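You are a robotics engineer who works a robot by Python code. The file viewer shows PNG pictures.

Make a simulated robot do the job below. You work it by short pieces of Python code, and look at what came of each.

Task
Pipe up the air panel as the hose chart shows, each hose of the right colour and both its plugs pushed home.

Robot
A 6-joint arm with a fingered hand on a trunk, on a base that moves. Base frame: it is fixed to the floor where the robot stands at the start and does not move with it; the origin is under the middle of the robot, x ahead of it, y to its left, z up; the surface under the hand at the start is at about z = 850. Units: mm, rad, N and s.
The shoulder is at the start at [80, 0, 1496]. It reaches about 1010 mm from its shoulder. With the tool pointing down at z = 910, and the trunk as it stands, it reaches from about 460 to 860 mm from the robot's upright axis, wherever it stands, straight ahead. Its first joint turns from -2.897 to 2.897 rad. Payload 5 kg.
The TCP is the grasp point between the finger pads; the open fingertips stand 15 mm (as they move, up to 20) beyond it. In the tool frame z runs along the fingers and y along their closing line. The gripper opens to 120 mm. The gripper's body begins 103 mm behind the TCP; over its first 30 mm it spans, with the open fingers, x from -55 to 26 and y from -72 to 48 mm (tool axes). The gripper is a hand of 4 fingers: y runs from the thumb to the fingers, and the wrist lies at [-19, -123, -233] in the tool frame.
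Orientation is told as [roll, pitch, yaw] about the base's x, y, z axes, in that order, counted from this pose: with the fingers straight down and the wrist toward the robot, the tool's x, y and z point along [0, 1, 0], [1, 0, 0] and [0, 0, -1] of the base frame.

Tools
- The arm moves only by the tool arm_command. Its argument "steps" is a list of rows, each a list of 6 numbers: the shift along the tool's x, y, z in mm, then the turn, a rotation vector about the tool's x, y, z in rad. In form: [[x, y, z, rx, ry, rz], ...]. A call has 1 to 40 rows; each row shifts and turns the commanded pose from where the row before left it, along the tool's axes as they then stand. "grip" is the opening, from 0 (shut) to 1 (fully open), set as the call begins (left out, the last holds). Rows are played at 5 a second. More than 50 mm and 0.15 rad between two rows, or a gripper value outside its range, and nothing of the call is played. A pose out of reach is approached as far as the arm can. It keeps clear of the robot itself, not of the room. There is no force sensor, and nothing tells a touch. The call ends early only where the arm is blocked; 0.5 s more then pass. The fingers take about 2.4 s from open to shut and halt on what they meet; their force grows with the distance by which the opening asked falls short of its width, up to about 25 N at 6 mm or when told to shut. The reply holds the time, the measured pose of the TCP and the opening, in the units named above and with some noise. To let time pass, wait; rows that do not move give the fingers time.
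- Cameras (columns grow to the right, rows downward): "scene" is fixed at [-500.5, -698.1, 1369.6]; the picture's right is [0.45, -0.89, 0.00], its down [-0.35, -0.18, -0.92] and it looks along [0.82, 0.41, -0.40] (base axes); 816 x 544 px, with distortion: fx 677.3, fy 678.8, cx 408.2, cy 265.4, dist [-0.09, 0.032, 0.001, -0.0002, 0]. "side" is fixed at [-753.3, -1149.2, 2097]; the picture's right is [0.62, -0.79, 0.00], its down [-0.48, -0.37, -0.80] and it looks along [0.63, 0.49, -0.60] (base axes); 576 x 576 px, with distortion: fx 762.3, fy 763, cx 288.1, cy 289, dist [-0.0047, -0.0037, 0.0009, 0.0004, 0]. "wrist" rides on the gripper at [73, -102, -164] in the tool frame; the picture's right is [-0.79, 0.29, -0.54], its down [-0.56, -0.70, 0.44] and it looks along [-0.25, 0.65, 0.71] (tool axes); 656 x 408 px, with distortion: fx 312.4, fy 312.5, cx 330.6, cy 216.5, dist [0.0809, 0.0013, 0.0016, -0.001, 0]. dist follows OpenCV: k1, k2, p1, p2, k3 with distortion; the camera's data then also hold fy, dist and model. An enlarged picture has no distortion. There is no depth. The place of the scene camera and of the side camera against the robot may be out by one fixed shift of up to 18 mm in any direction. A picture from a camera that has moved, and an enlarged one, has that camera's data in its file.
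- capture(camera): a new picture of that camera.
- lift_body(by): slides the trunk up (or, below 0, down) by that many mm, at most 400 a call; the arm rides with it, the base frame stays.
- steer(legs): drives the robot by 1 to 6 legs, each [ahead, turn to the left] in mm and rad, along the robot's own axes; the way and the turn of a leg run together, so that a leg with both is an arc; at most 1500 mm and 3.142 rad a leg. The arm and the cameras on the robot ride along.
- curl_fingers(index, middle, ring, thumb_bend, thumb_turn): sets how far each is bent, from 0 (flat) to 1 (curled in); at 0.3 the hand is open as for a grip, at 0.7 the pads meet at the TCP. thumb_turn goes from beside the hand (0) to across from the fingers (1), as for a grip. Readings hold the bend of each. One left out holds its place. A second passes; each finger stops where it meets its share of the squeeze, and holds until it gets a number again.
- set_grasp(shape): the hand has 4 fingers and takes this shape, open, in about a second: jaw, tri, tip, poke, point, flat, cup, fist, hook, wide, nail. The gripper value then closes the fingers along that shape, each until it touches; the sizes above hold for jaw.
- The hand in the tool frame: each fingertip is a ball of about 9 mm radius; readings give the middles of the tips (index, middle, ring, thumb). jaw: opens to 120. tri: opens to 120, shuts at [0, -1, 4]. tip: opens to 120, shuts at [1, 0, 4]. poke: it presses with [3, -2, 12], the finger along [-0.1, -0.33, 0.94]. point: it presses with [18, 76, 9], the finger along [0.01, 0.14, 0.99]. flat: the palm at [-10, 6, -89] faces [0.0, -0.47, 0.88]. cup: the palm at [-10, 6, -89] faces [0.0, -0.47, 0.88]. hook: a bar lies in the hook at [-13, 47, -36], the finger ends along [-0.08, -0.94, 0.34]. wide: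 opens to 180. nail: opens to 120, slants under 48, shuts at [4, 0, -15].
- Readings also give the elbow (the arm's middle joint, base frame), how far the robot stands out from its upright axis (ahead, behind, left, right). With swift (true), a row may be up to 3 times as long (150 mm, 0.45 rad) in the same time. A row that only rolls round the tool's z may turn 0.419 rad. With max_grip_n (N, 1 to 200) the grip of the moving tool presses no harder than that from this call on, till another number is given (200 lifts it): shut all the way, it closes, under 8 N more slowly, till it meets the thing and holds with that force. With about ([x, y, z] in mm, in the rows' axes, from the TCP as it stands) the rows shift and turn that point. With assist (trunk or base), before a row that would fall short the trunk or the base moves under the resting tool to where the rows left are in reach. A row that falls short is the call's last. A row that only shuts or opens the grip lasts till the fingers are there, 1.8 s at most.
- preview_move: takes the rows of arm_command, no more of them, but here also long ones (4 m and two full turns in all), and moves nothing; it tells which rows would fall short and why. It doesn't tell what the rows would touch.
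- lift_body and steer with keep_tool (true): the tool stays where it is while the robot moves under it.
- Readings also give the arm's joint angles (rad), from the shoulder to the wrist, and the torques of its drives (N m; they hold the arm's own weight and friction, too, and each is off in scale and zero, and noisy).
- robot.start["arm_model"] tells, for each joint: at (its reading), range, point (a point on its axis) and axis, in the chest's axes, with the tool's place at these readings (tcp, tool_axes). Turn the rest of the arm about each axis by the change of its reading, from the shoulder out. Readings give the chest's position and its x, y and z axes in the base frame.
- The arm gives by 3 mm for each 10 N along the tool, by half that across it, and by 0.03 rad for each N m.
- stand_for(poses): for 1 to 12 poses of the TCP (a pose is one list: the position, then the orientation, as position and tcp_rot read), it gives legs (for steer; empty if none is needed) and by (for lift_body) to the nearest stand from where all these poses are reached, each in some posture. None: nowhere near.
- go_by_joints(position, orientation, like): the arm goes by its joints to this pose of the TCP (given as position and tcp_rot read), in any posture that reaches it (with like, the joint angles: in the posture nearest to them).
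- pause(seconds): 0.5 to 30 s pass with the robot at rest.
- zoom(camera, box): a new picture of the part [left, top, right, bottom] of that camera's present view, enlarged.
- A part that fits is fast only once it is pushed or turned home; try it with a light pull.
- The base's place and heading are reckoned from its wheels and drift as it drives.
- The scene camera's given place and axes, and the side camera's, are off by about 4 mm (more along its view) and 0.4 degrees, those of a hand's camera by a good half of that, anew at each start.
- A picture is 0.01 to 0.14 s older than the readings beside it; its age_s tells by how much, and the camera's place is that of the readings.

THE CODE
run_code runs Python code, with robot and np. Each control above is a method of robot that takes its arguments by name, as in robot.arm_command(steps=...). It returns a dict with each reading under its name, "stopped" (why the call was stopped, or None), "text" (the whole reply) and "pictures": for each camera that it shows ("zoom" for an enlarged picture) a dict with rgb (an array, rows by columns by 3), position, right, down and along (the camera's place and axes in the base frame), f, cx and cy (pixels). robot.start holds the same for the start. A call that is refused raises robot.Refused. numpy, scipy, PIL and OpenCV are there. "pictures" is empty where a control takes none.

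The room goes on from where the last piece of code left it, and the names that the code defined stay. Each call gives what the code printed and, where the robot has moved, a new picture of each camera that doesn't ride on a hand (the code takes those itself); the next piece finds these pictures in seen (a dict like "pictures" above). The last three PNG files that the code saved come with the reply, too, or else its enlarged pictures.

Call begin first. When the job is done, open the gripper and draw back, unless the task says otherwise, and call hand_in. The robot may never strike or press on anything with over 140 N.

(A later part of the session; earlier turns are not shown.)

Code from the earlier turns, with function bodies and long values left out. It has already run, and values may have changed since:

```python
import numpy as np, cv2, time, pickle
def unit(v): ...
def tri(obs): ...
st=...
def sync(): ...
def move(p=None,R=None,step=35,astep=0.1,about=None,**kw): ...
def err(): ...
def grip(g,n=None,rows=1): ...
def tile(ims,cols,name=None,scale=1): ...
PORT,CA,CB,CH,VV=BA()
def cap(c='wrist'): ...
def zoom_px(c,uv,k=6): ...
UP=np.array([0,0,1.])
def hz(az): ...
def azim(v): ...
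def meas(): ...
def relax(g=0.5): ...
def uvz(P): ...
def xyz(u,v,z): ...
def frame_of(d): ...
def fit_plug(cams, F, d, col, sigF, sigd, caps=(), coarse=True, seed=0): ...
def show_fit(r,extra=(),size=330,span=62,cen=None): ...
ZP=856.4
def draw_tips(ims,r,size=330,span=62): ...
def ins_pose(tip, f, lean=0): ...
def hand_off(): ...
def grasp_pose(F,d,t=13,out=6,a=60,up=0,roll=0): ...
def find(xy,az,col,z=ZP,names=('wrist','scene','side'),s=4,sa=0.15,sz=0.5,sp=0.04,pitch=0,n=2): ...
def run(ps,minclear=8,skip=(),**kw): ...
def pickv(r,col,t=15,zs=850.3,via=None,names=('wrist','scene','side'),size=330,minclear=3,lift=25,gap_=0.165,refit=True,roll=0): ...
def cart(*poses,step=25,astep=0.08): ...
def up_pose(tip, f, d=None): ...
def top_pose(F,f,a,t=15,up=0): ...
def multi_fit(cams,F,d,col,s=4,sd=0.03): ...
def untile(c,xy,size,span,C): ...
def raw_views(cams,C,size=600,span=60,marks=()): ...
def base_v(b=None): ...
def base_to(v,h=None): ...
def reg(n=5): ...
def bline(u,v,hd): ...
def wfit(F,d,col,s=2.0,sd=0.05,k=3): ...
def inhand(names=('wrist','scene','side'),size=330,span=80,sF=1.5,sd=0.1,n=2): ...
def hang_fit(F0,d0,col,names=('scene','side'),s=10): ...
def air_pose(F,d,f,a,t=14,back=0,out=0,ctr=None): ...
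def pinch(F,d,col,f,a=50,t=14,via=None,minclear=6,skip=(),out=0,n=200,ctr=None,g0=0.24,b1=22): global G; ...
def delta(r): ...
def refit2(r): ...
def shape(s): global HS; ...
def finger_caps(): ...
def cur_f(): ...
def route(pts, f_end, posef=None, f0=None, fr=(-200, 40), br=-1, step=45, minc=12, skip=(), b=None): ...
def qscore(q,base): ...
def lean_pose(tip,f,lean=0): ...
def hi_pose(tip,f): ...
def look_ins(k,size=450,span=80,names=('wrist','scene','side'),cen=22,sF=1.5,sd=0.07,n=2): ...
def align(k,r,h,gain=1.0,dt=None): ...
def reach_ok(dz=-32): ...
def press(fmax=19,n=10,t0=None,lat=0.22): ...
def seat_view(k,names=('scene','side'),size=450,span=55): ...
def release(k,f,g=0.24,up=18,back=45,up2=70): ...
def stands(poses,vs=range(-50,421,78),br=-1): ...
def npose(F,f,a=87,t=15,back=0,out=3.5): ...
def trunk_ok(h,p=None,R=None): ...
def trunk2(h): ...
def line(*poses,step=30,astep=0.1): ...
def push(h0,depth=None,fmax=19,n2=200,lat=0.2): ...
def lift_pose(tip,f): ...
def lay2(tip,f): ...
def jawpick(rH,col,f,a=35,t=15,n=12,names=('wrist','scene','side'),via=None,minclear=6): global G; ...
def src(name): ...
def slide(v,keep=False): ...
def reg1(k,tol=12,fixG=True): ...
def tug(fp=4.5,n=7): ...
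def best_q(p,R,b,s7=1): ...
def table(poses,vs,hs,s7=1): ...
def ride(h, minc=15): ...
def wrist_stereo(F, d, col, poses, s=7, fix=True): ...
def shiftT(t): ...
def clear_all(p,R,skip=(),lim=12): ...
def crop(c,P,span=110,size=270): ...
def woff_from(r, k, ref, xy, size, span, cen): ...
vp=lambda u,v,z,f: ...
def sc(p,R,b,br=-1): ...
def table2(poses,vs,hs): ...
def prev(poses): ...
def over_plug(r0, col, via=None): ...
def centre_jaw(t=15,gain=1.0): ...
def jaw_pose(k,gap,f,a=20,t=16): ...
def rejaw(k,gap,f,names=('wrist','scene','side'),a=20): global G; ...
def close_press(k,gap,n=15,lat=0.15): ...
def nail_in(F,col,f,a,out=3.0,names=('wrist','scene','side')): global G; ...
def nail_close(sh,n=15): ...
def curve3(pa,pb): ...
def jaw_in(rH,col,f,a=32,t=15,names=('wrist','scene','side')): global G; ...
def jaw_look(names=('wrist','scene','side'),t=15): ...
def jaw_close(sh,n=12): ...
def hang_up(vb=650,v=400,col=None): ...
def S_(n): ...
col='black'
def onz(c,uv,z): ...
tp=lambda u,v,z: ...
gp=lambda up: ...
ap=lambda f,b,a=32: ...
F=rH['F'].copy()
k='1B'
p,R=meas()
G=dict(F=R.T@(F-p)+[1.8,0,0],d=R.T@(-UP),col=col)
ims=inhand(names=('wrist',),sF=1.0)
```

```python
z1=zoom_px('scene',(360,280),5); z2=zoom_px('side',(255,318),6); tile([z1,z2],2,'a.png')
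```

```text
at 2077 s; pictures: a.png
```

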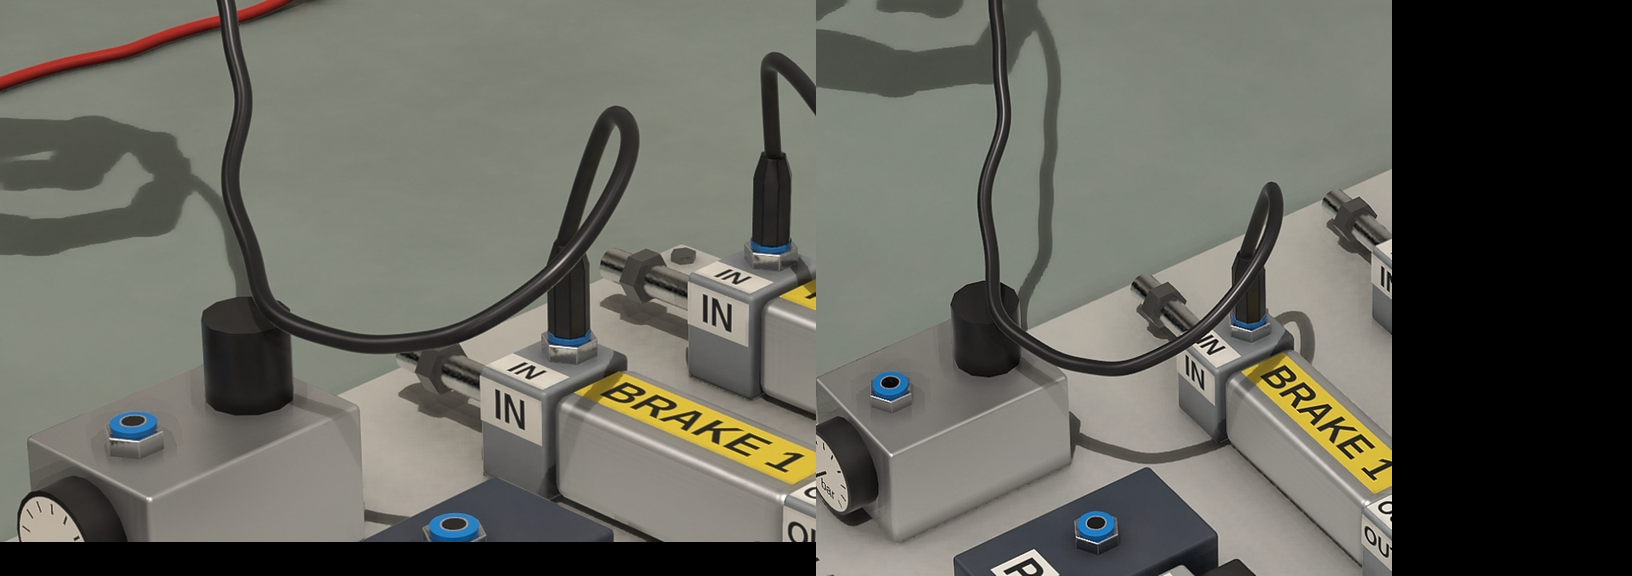

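```python
run(cart(ins_pose(xyz(200,370,1100),-45),ins_pose(xyz(230,350,1040),-48),ins_pose(xyz(200,290,1010),-52),step=30,astep=0.09),10)
z1=zoom_px('scene',(360,280),4); z2=zoom_px('side',(255,310),5); tile([z1,z2],2,'a.png')
```

```text
{'ok': True, 'n': 10, 'q': array([-0.68,  0.21,  0.  ,  1.81,  1.01, -0.77, -2.26]), 'jump': 0.07, 'clear': (107.4, 'box4', 17, 9), 'score': 0.42}
at 2079 s; pictures: scene, side, a.png
```

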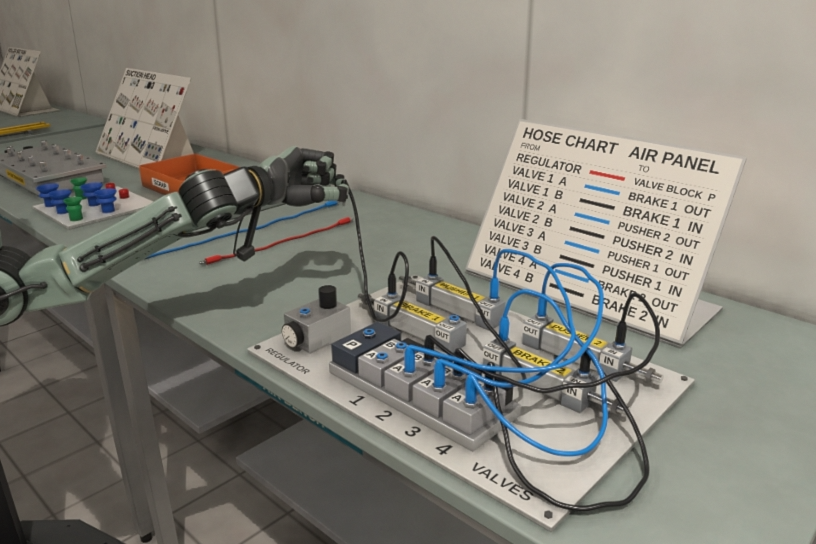

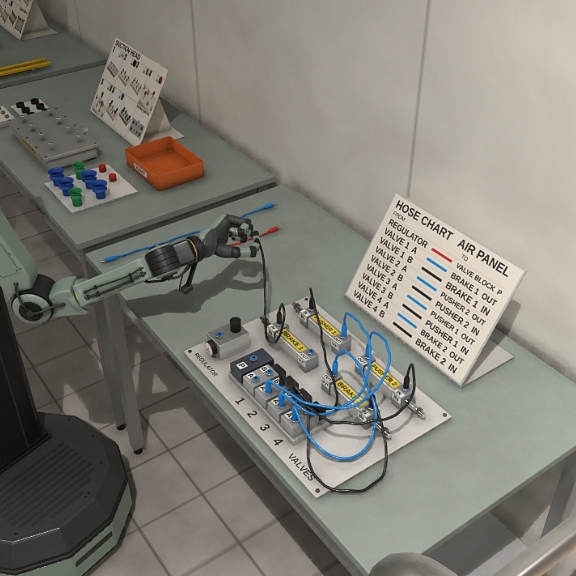

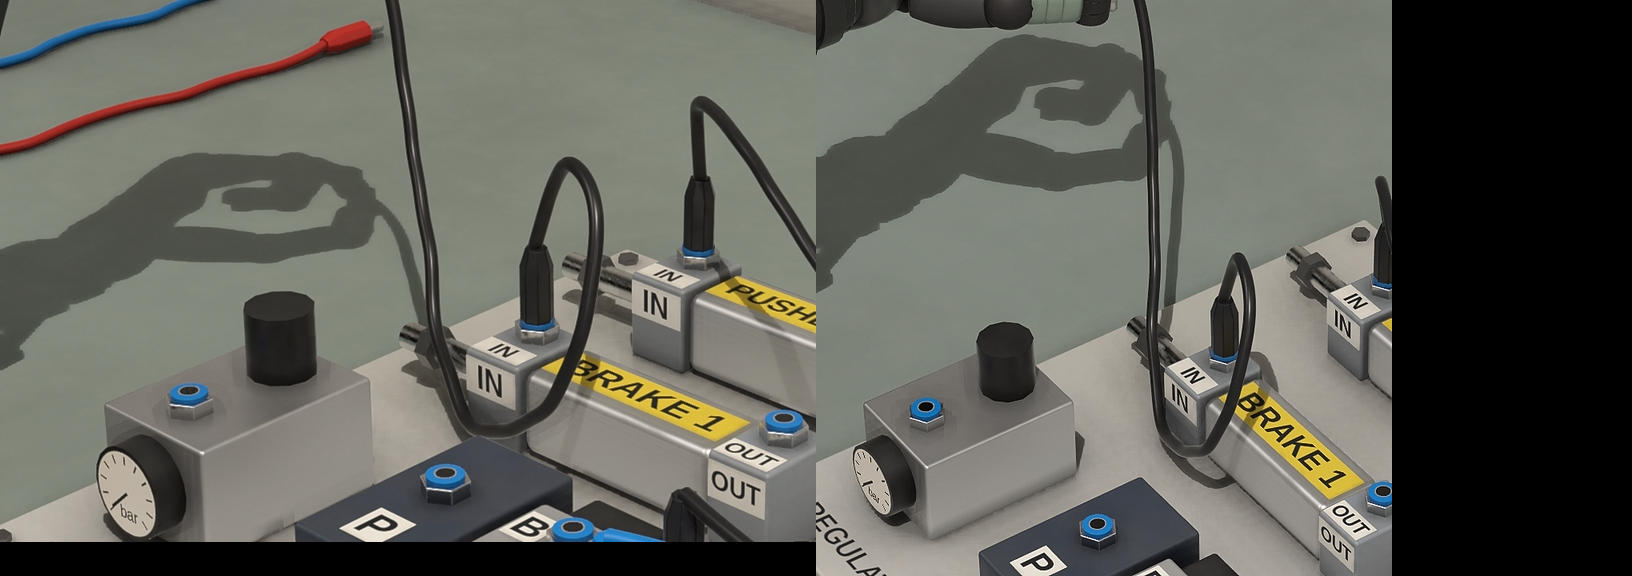

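```python
f=-78
print([clear_all(*ins_pose(PORT[k]+[0,0,-14],ff),skip=(k,)) for ff in (-90,-78,-68)])
run(cart(ins_pose(xyz(150,220,1010),-56),ins_pose(xyz(115,120,1005),-65),ins_pose(xyz(90,30,990),f),step=30,astep=0.09),10)
trunk2(1200)
z1=zoom_px('scene',(370,300),4); z2=zoom_px('side',(262,335),5); tile([z1,z2],2,'a.png')
```

```text
[[('table', 17, 7.1), ('box1', 3, 11.6), ('box5', 17, 9.3), ('1A', 3, 4.5)], [('box1', 3, 11.6), ('1A', 3, 4.5)], [('box1', 3, 11.6), ('1A', 3, 5.7)]]
{'ok': True, 'n': 11, 'q': array([-0.34,  0.33,  0.  ,  1.57,  1.02, -0.62, -2.33]), 'jump': 0.05, 'clear': (56.8, 'box3', 17, 9), 'score': 0.42}
trunk 1200 (0.42, 101.5)
at 2085 s; pictures: scene, side, a.png
```

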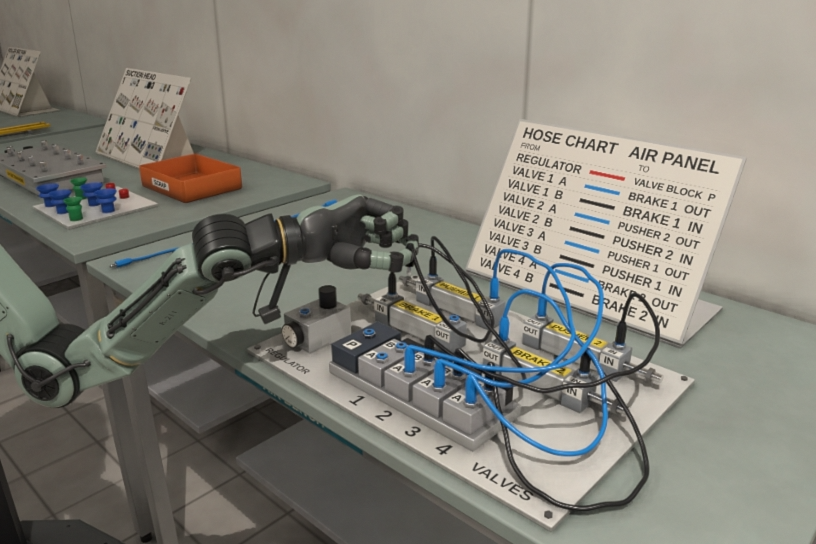

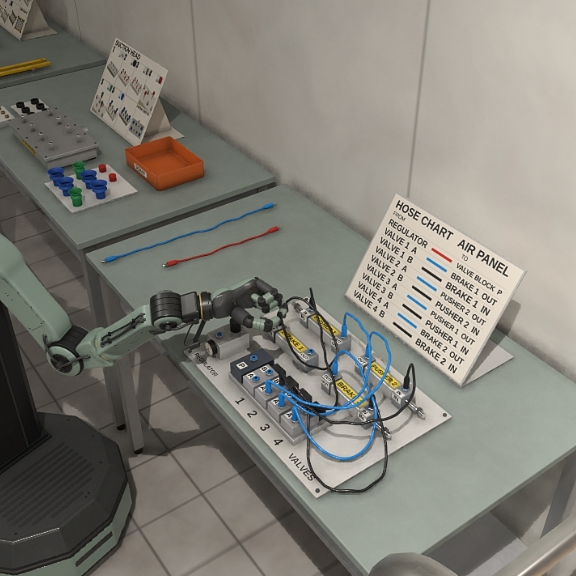

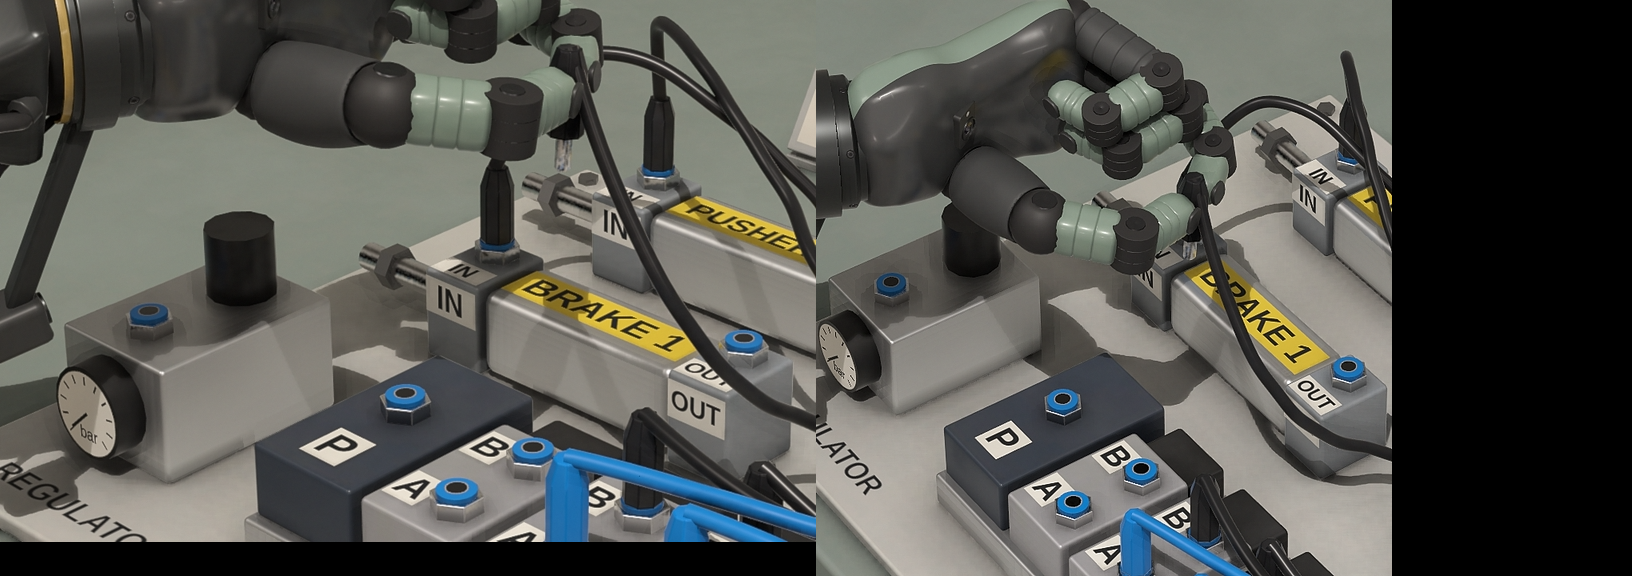

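```python
run(cart(ins_pose(xyz(45,8,968),f),ins_pose(PORT[k]+[0,0,26],f),step=24),3,skip=(k,))
st.woff=np.zeros(3); st.wk=k
r,ims=look_ins(k); tile(ims,3,'a.png')
```

```text
{'ok': True, 'n': 5, 'q': array([-0.22,  0.41,  0.  ,  1.77,  0.9 , -0.87, -2.09]), 'jump': 0.05, 'clear': (27.6, '2A', 3, 4), 'score': 0.51}
woff [0. 0. 0.] False tip-port [-0.32  3.11 26.81] d [-0.04  0.03 -1.  ] [(103, 128), (89, 109), (70, 95)] G [ 20.94  -6.01 -13.87] a 85.4 yaw -9.5 w 5.6
at 2086 s; pictures: scene, side, a.png
```

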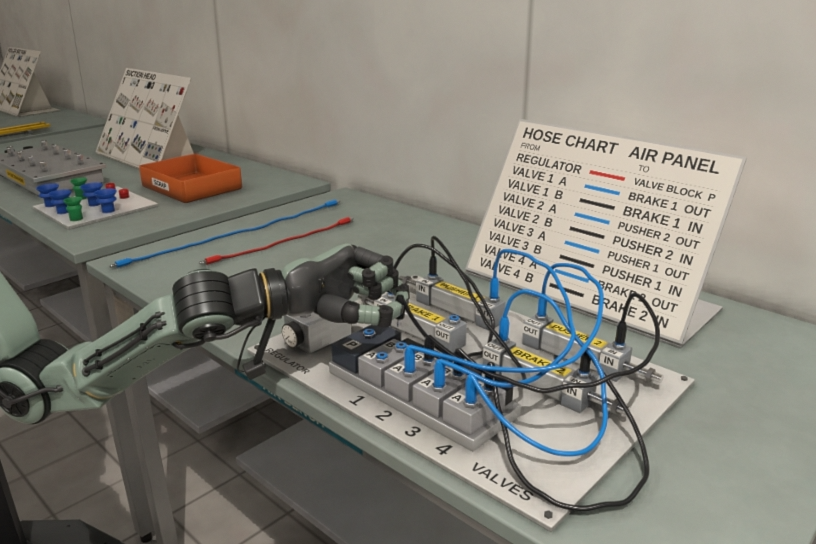

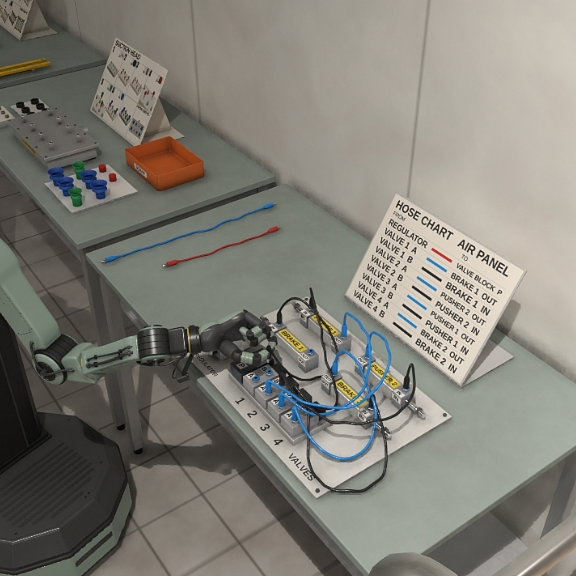

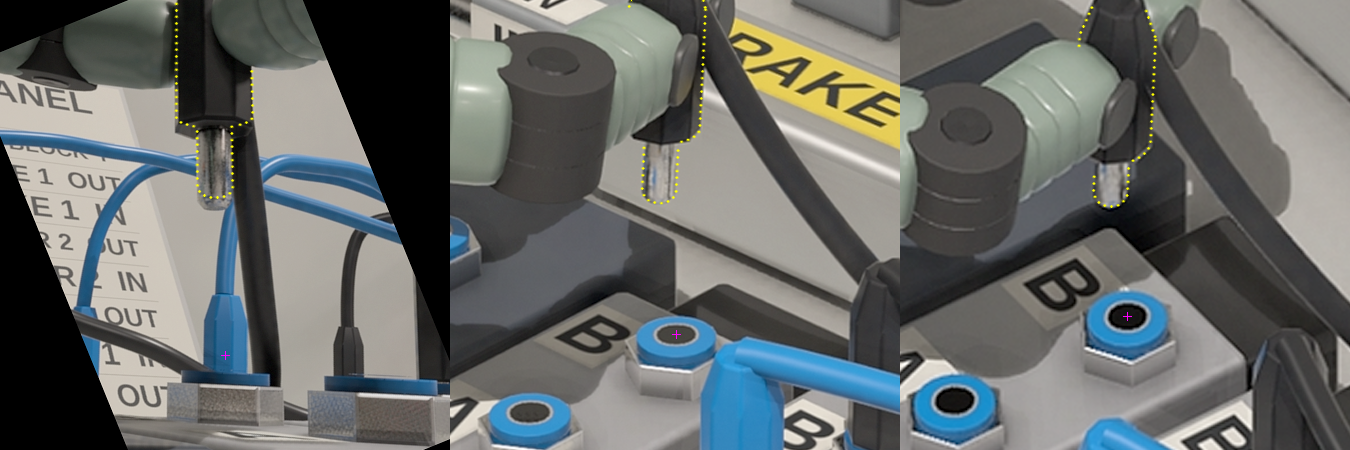

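```python
r2=woff_from(r,k,k,(226,375),450,80,22)
for ff in (-78,-72,-66): print(ff,clear_all(*ins_pose(PORT[k]+[0,0,-18],ff),skip=(k,),lim=16))
```

```text
off [0.12 0.11 3.17] tip [-0.16  3.03 27.61] [-0.04  0.03 -1.  ] [(112, 128), (87, 109), (66, 94)]
-78 [('box1', 3, 5.0), ('P', 7, 12.3), ('1A', 3, -1.8)]
-72 [('box1', 3, 5.0), ('P', 7, 12.2), ('1A', 3, -0.3), ('2A', 3, 16.0)]
-66 [('box1', 3, 5.0), ('P', 7, 13.2), ('1A', 22, 1.5), ('2A', 3, 12.6)]
at 2086 s; pictures: none, as the robot has not moved
```

```python
f=-67
p,R=meas(); G['F']=R.T@(r2['F']-p); G['d']=R.T@r2['d']
move(*ins_pose(PORT[k]+[0,0,22],f),step=9,astep=0.06,about=G['F']+14.1*unit(G['d'])); move(*ins_pose(PORT[k]+[0,0,10],f),step=9); relax(0.5)
r,ims=look_ins(k,span=60,cen=14); tile(ims,3,'a.png')
```

```text
woff [0.12 0.11 3.17] False tip-port [-0.24  0.18 12.88] d [-0.03  0.02 -1.  ] [(106, 120), (45, 64), (41, 84)] G [ 17.53  -5.75 -14.21] a 86.9 yaw -10.8 w 5.6
at 2088 s; pictures: scene, side, a.png
```

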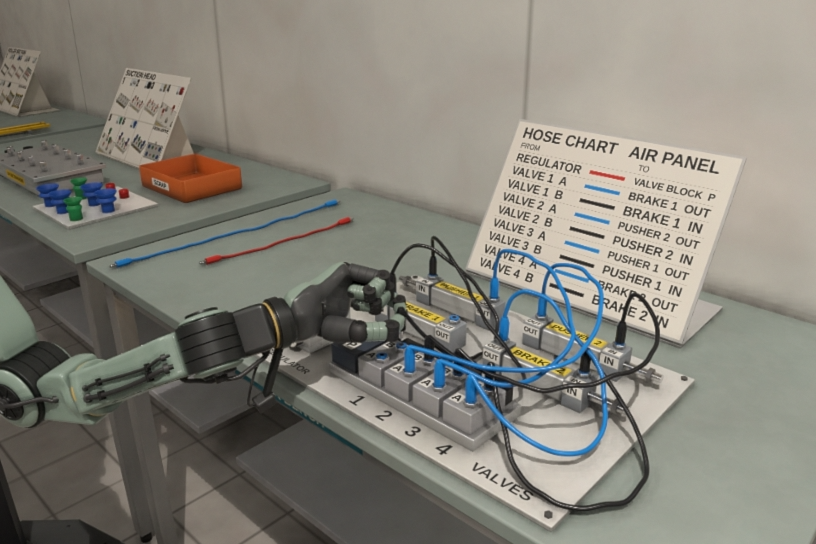

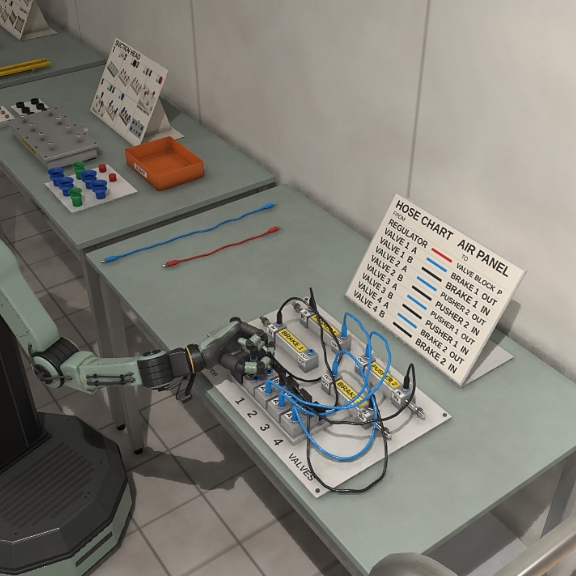

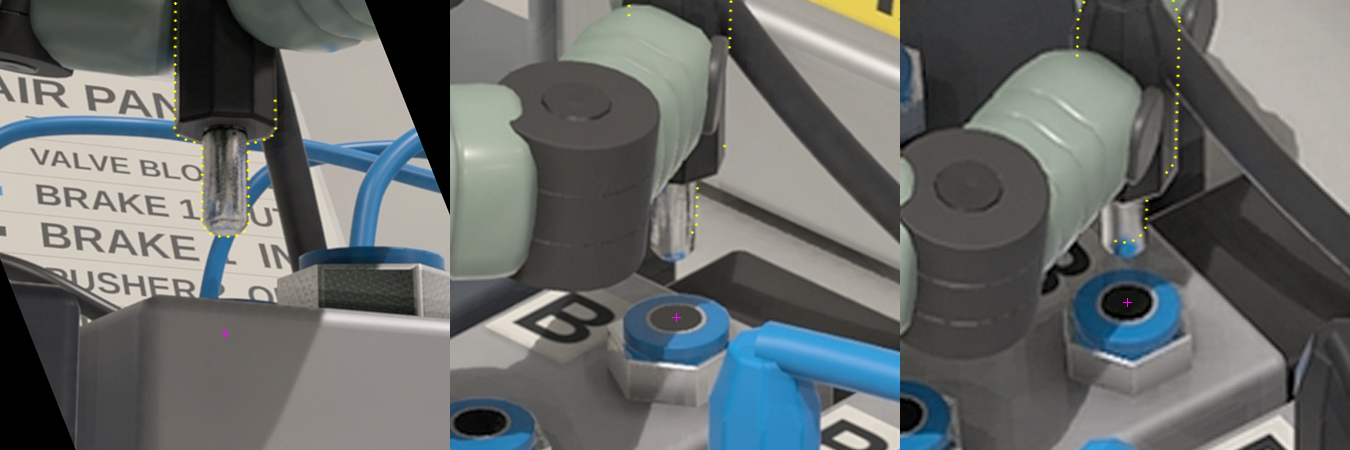

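```python
r2=woff_from(r,k,'1A',(372,257),450,60,14)
r2=fit_plug(r['cams'],r2['F'],r2['d'],col,np.eye(3)*1.0,frame_of(r2['d'])[:,:2]*0.03,finger_caps(),seed=1); print(r2['tip']-PORT[k],r2['d'],r2['q'])
e=r2['tip']-PORT[k]; move(st.p-e+[0,0,3.2],step=6); relax(0.5)
r,ims=look_ins(k,span=60,cen=8); tile(ims,3,'a.png')
```

```text
off [ 1.15  0.21 -3.52] tip [0.49 0.67 9.45] [-0.01  0.01 -1.  ] [(110, 130), (55, 69), (49, 88)]
[0.52 0.69 9.37] [-0.01  0.01 -1.  ] [(110, 129), (55, 68), (54, 88)]
woff [ 1.27  0.32 -0.34] False tip-port [1.25 0.73 2.94] d [-0.    0.01 -1.  ] [(103, 129), (61, 81), (59, 89)] G [ 22.34  -3.77 -12.7 ] a 85.9 yaw -9.1 w 5.6
at 2089 s; pictures: scene, side, a.png
```

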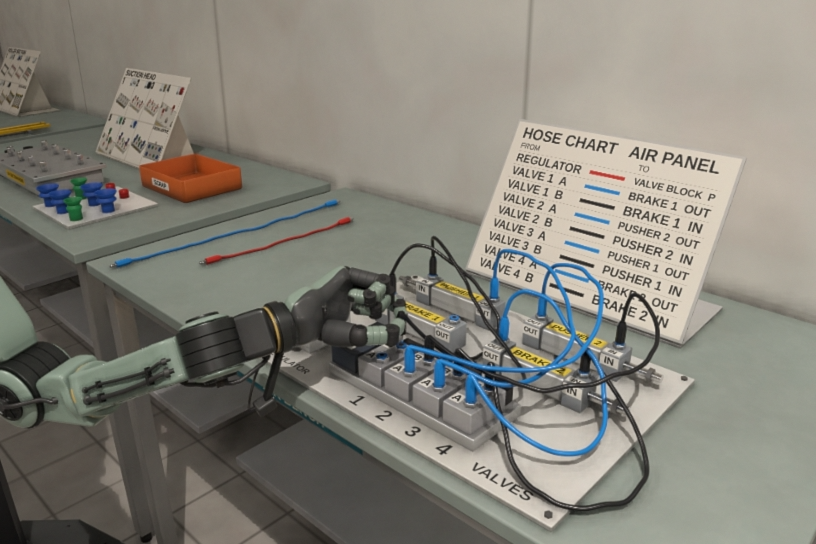

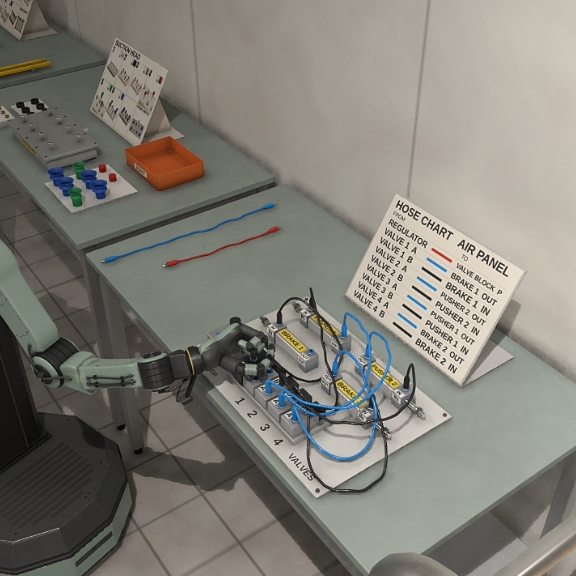

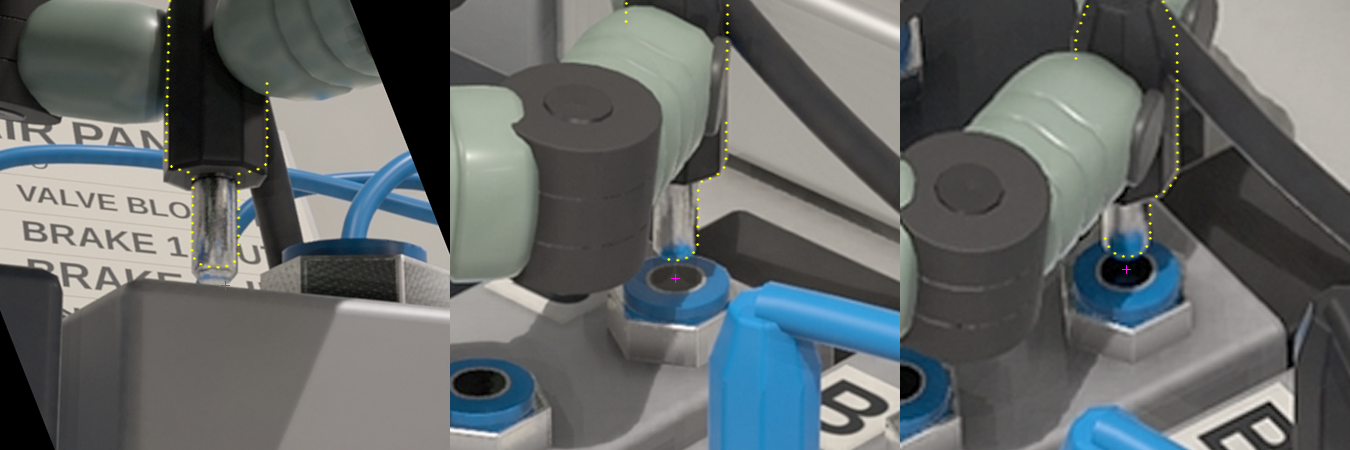

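```python
r2=woff_from(r,k,'1A',(353,251),450,60,8)
e=r2['tip']-PORT[k]; move(st.p-0.8*np.r_[e[:2],0]); 
ok=push(max(e[2],2.2),lat=0); print(ok,err()); ims=seat_view(k,names=('wrist','scene','side')); tile(ims,3,'a.png')
```

```text
off [-1.25 -0.33  2.89] tip [0.26 0.12 3.57] [-0.01  0.01 -1.  ] [(100, 126), (66, 86), (47, 90)]
0.7:0(0,-0) 1.6:0(-0,0) 3.2:1(0,0) 4.3:3(-0,1) 6.4:5(-0,2) 9.6:4(-1,1) 9.2:6(-1,2) 10.3:9(-2,4) 11.8:10(-3,4) 13.2:13(-3,5) 13.6:14(-3,6) 15.0:10(-1,4) 15.2:12(-3,5) 15.4:14(-3,5) 16.2:16(-4,5) w 5.1
True [-0.72  1.92  8.65 -4.76 -3.41  1.7 ]
at 2097 s; pictures: scene, side, a.png
```

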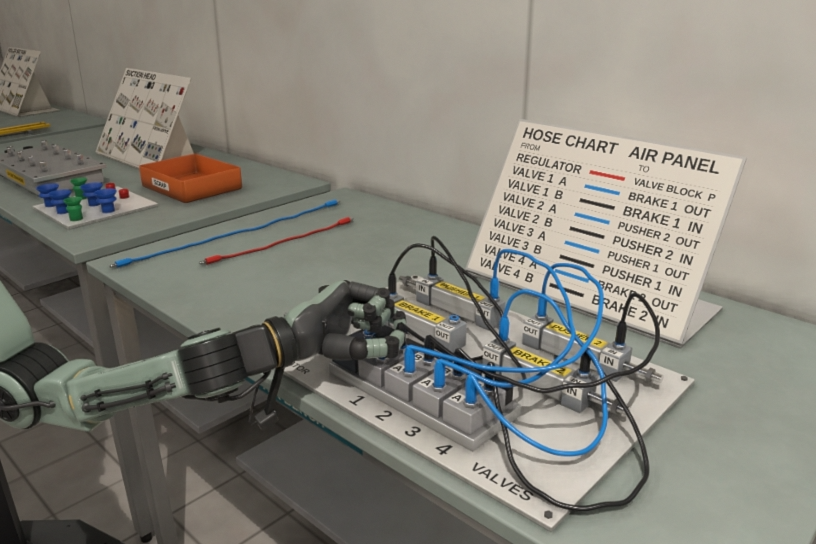

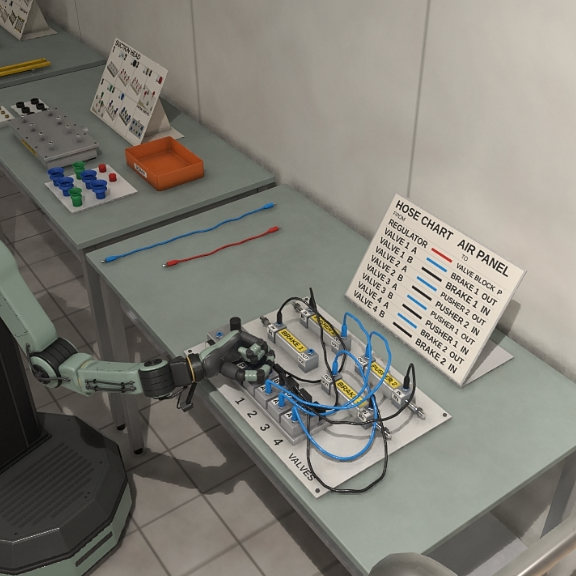

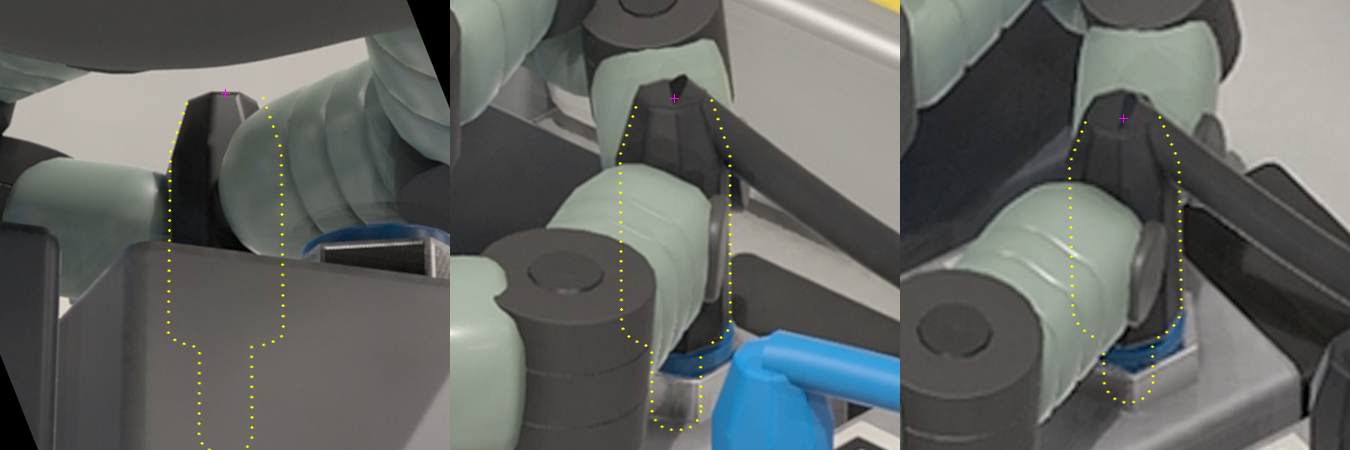

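```python
tug(); ims=seat_view(k)
release(k,f,g=0.16,up=8,back=26); ims+=seat_view(k); tile(ims,4,'a.png'); print(uvz(st.p))
```

```text
tug 0.4:5.5 0.6:3.7 0.8:2.1 0.8:-3.3 1.3:-6.8
[  27.94   11.2  1039.53]
at 2106 s; pictures: scene, side, a.png
```

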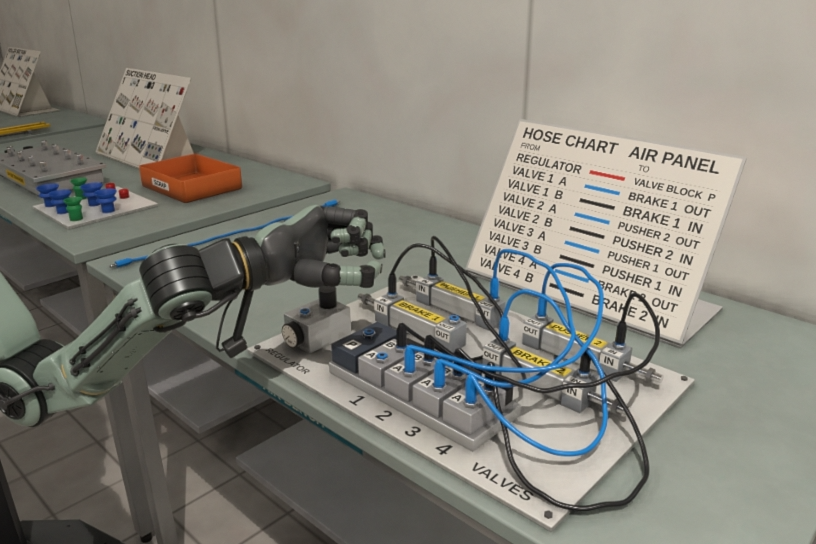

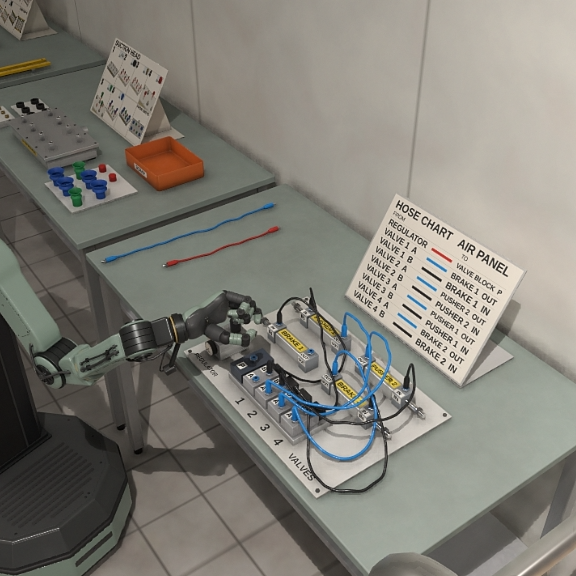

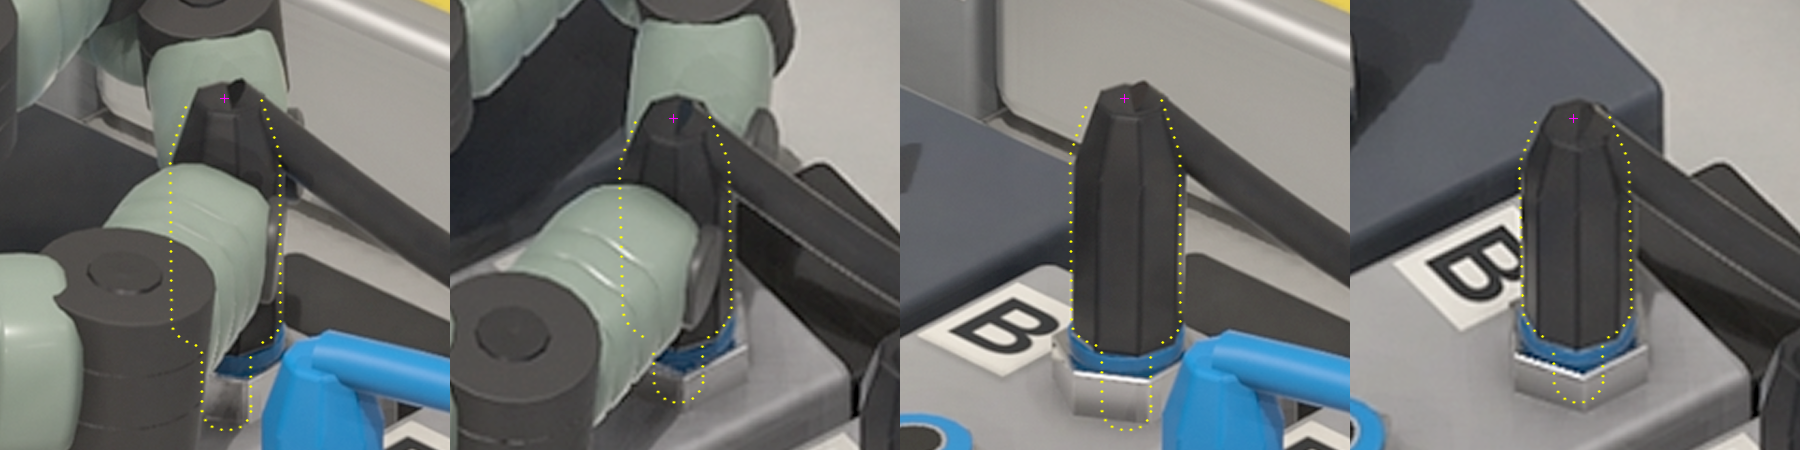

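```python
ride(1550); col='blue'
z1=zoom_px('scene',(122,262),6); z2=zoom_px('side',(112,258),6); tile([z1,z2],2,'a.png')
print(uvz(onz(cap('scene'),(117,265),ZP)))
```

```text
ride clear (78.6, '1B', 1)
[-48.47 700.09 856.4 ]
at 2110 s; pictures: scene, side, a.png
```

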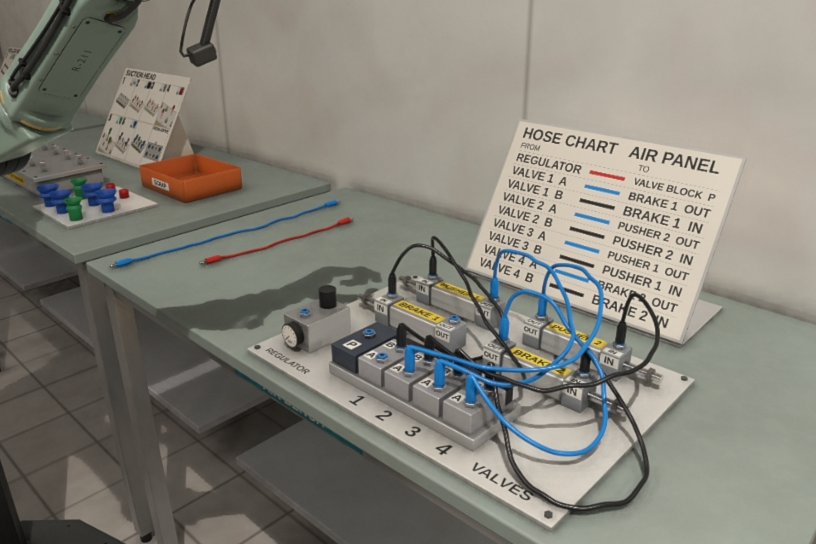

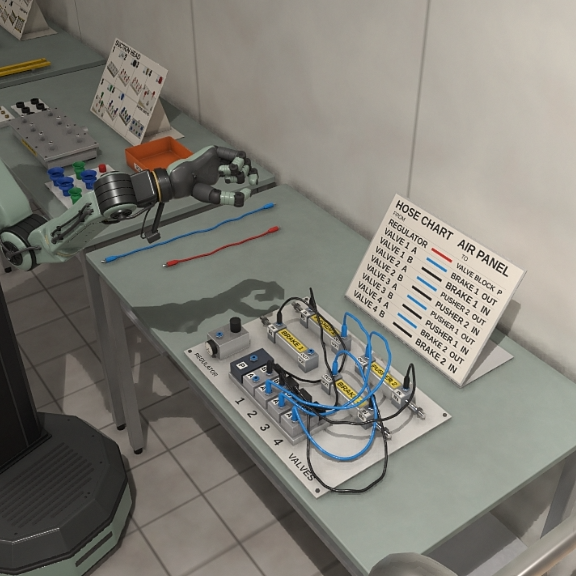

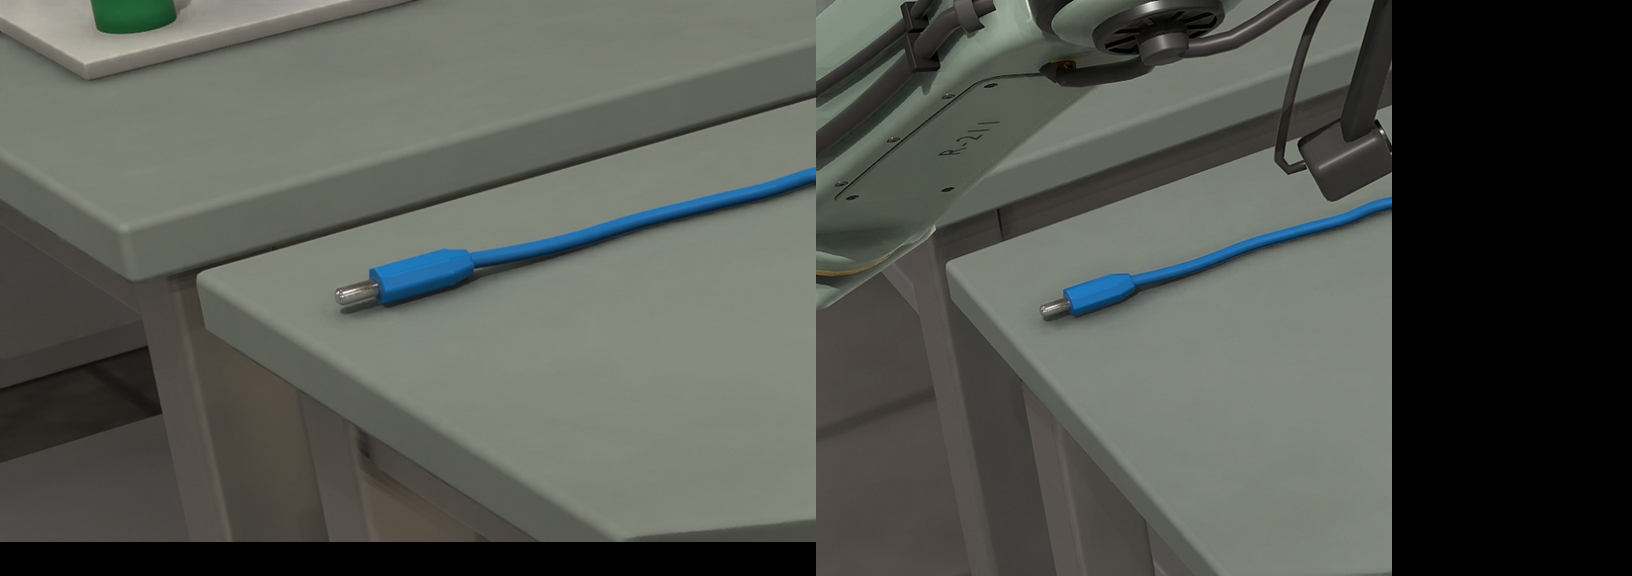

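```python
Pf=onz(z1,(380,288),ZP); Ptl=onz(z1,(472,262),ZP); print(uvz(Pf),azim(Pf-Ptl))
Pn,res=tri([(z1,(125,232)),(zoom_px('side',(78,248),6),(288,288))]); print('next bench corner',uvz(onz(z1,(125,232),880)),uvz(onz(z1,(200,272),850)))
r0=find(Pf[:2],azim(Pf-Ptl),col,names=('scene','side'),s=3,sa=0.1); print(uvz(r0['F']))
gp=lambda up:grasp_pose(r0['F'],hz(azim(r0['d'])),15,2.9,90,up=up)
table2([gp(0),gp(140)],[500,550,600],[1500,1550])
slide(570)
r,t=over_plug(r0,col,via=[gp(220),gp(140)]); tile(show_fit(r,size=400,span=140)+show_fit(r0,size=400,span=100),3,'a.png')
```

```text
[-48.72 701.42 856.4 ] 161.87949873325726
next bench corner [-107.97  754.9   880.  ] [-79.01 777.07 850.  ]
found [340.28 365.34 857.04] az 160.1 pitch -0.4 [(176, 187), (164, 170)]
[-49.11 701.96 857.04]
        1500   1550
500     0.25   0.26
550     0.22   0.29
600     0.15   0.26
[-33.7, 337.5, -1.682] None 
{'ok': True, 'n': 41, 'q': array([-1.52, -0.  ,  0.  ,  1.7 ,  0.62, -1.5 , -1.27]), 'jump': 0.08, 'clear': (69.7, 'table', 0, 40), 'score': 0.12}
found [340.46 364.   856.34] az 161.1 pitch -0.4 [(165, 170)]
drift [-0.18  1.33  0.  ]
at 2122 s; pictures: scene, side, a.png
```

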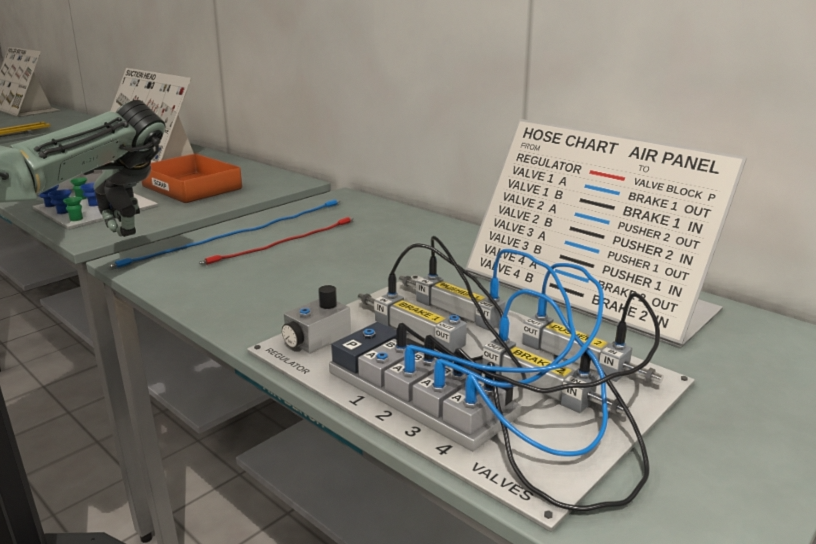

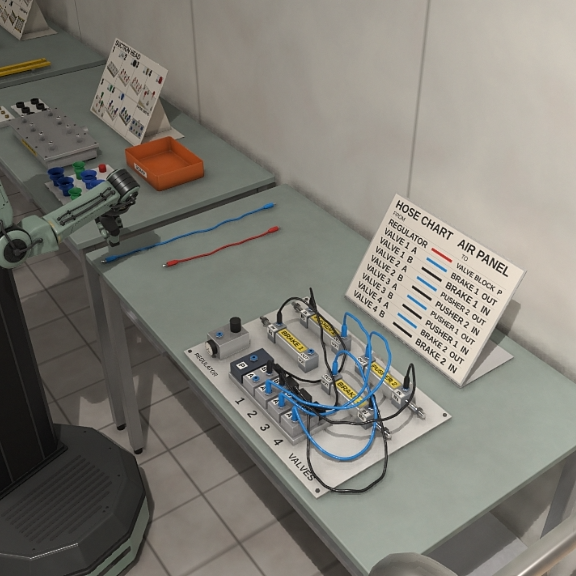

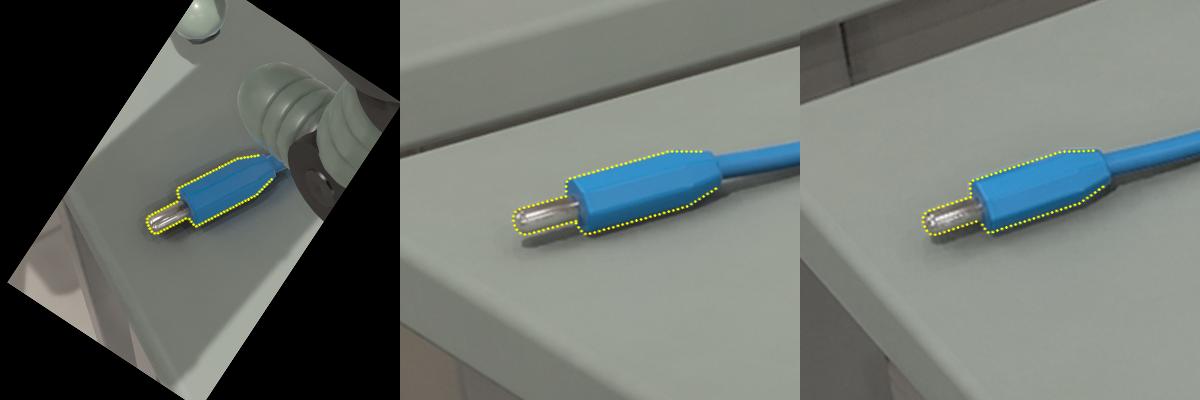

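```python
shiftT(t); r['F']+=t
ims=pickv(r,col,via=[],names=('wrist',)); tile(ims,3,'a.png')
run(cart(vp(-60,695,925,-15)),5)
for pose in [(-60,500,925,-5),(-130,450,900,0),(-215,430,850,0)]:
    print(pose,[sc(*vp(*pose),base_to(v)[0]) for v in (330,370,420)])
```

```text
{'ok': True, 'n': 2, 'q': array([-1.51,  0.01,  0.  ,  1.55,  0.63, -1.4 , -1.37]), 'jump': 0.1, 'clear': (23.4, 'table', 0, 1), 'score': 0.3}
found [340.72 366.39 857.02] az 162.0 pitch 0.4 [(130, 132)]
touch at -2.7 [0.2  0.11 2.4 ] [0.46 1.35 3.54]
width 10.0 7.3
{'t': 16.5, 'out': 2.0, 'a': 89.0, 'yaw': -2.4} [(111, 125)] y -4.2 w 5.1 t 2131.9
{'ok': True, 'n': 2, 'q': array([-1.5 ,  0.03,  0.  ,  1.65,  0.63, -1.54, -1.31]), 'jump': 0.07, 'clear': (44.2, 'table', 0, 0), 'score': 0.3}
(-60, 500, 925, -5) [0.28, 0.29, 0.28]
(-130, 450, 900, 0) [0.3, 0.27, 0.22]
(-215, 430, 850, 0) [0.39, 0.27, 0.12]
at 2133 s; pictures: scene, side, a.png
```

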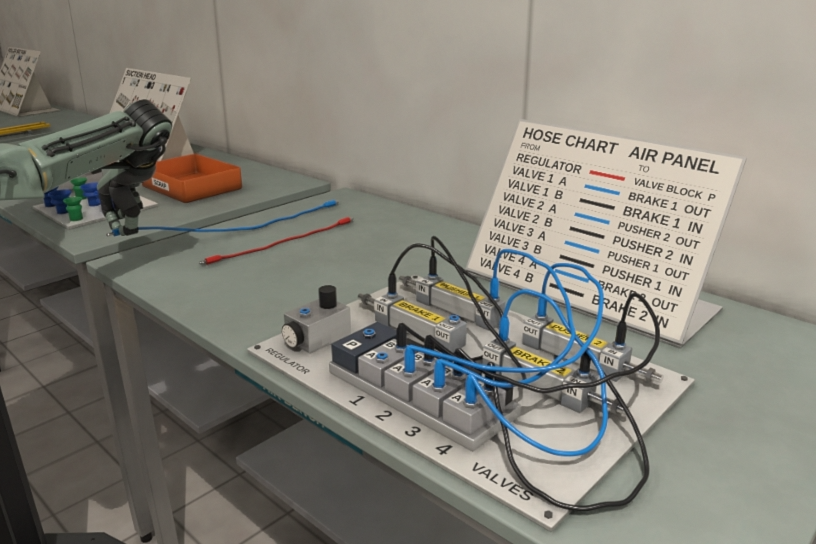

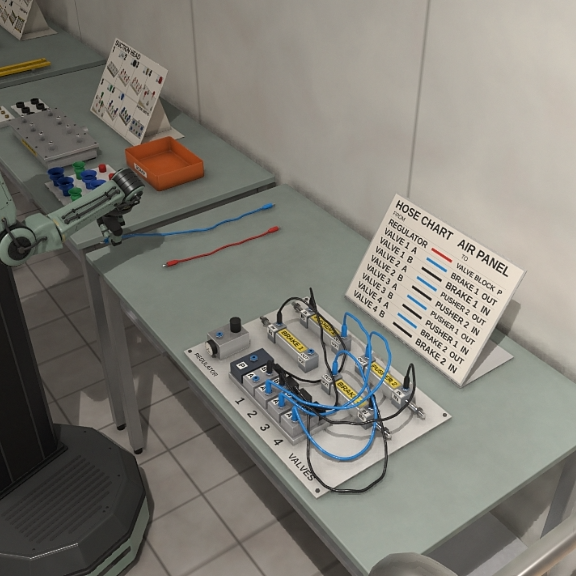

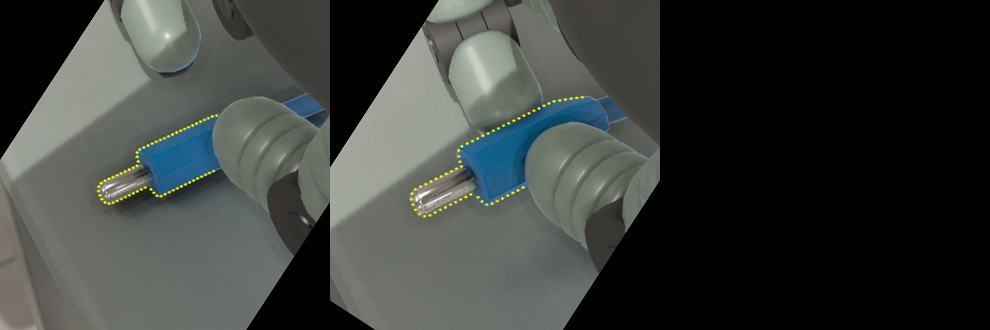

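```python
slide(360); sync(); print(base_v(),uvz(st.p))
run(cart(vp(-130,475,905,-3),vp(-215,460,850,-3)),3); print(st.r['gripper_width'])
grip(0.25,n=200,rows=6); move(st.p+[0,0,70],step=20); shape('jaw'); grip(0.24)
rH=hang_fit(xyz(-168,470,762),unit(-UP*0.8-0.58*hz(0)),col,s=10); tile(show_fit(rH,size=450,span=160),2,'a.png')
```

```text
[-60.4, 121.8, -1.691] None 
358.1096291601466 [ 32.91 481.37 912.1 ]
{'ok': True, 'n': 11, 'q': array([-1.66, -0.4 ,  0.  ,  1.82,  0.65, -1.36, -1.51]), 'jump': 0.05, 'clear': (43.9, 'table', 1, 6), 'score': 0.29}
4.9
[161.18 178.92 765.08] [-168.05  472.44  765.08] [-0.58  0.08 -0.81] [(169, 187), (128, 163)]
at 2145 s; pictures: scene, side, a.png
```

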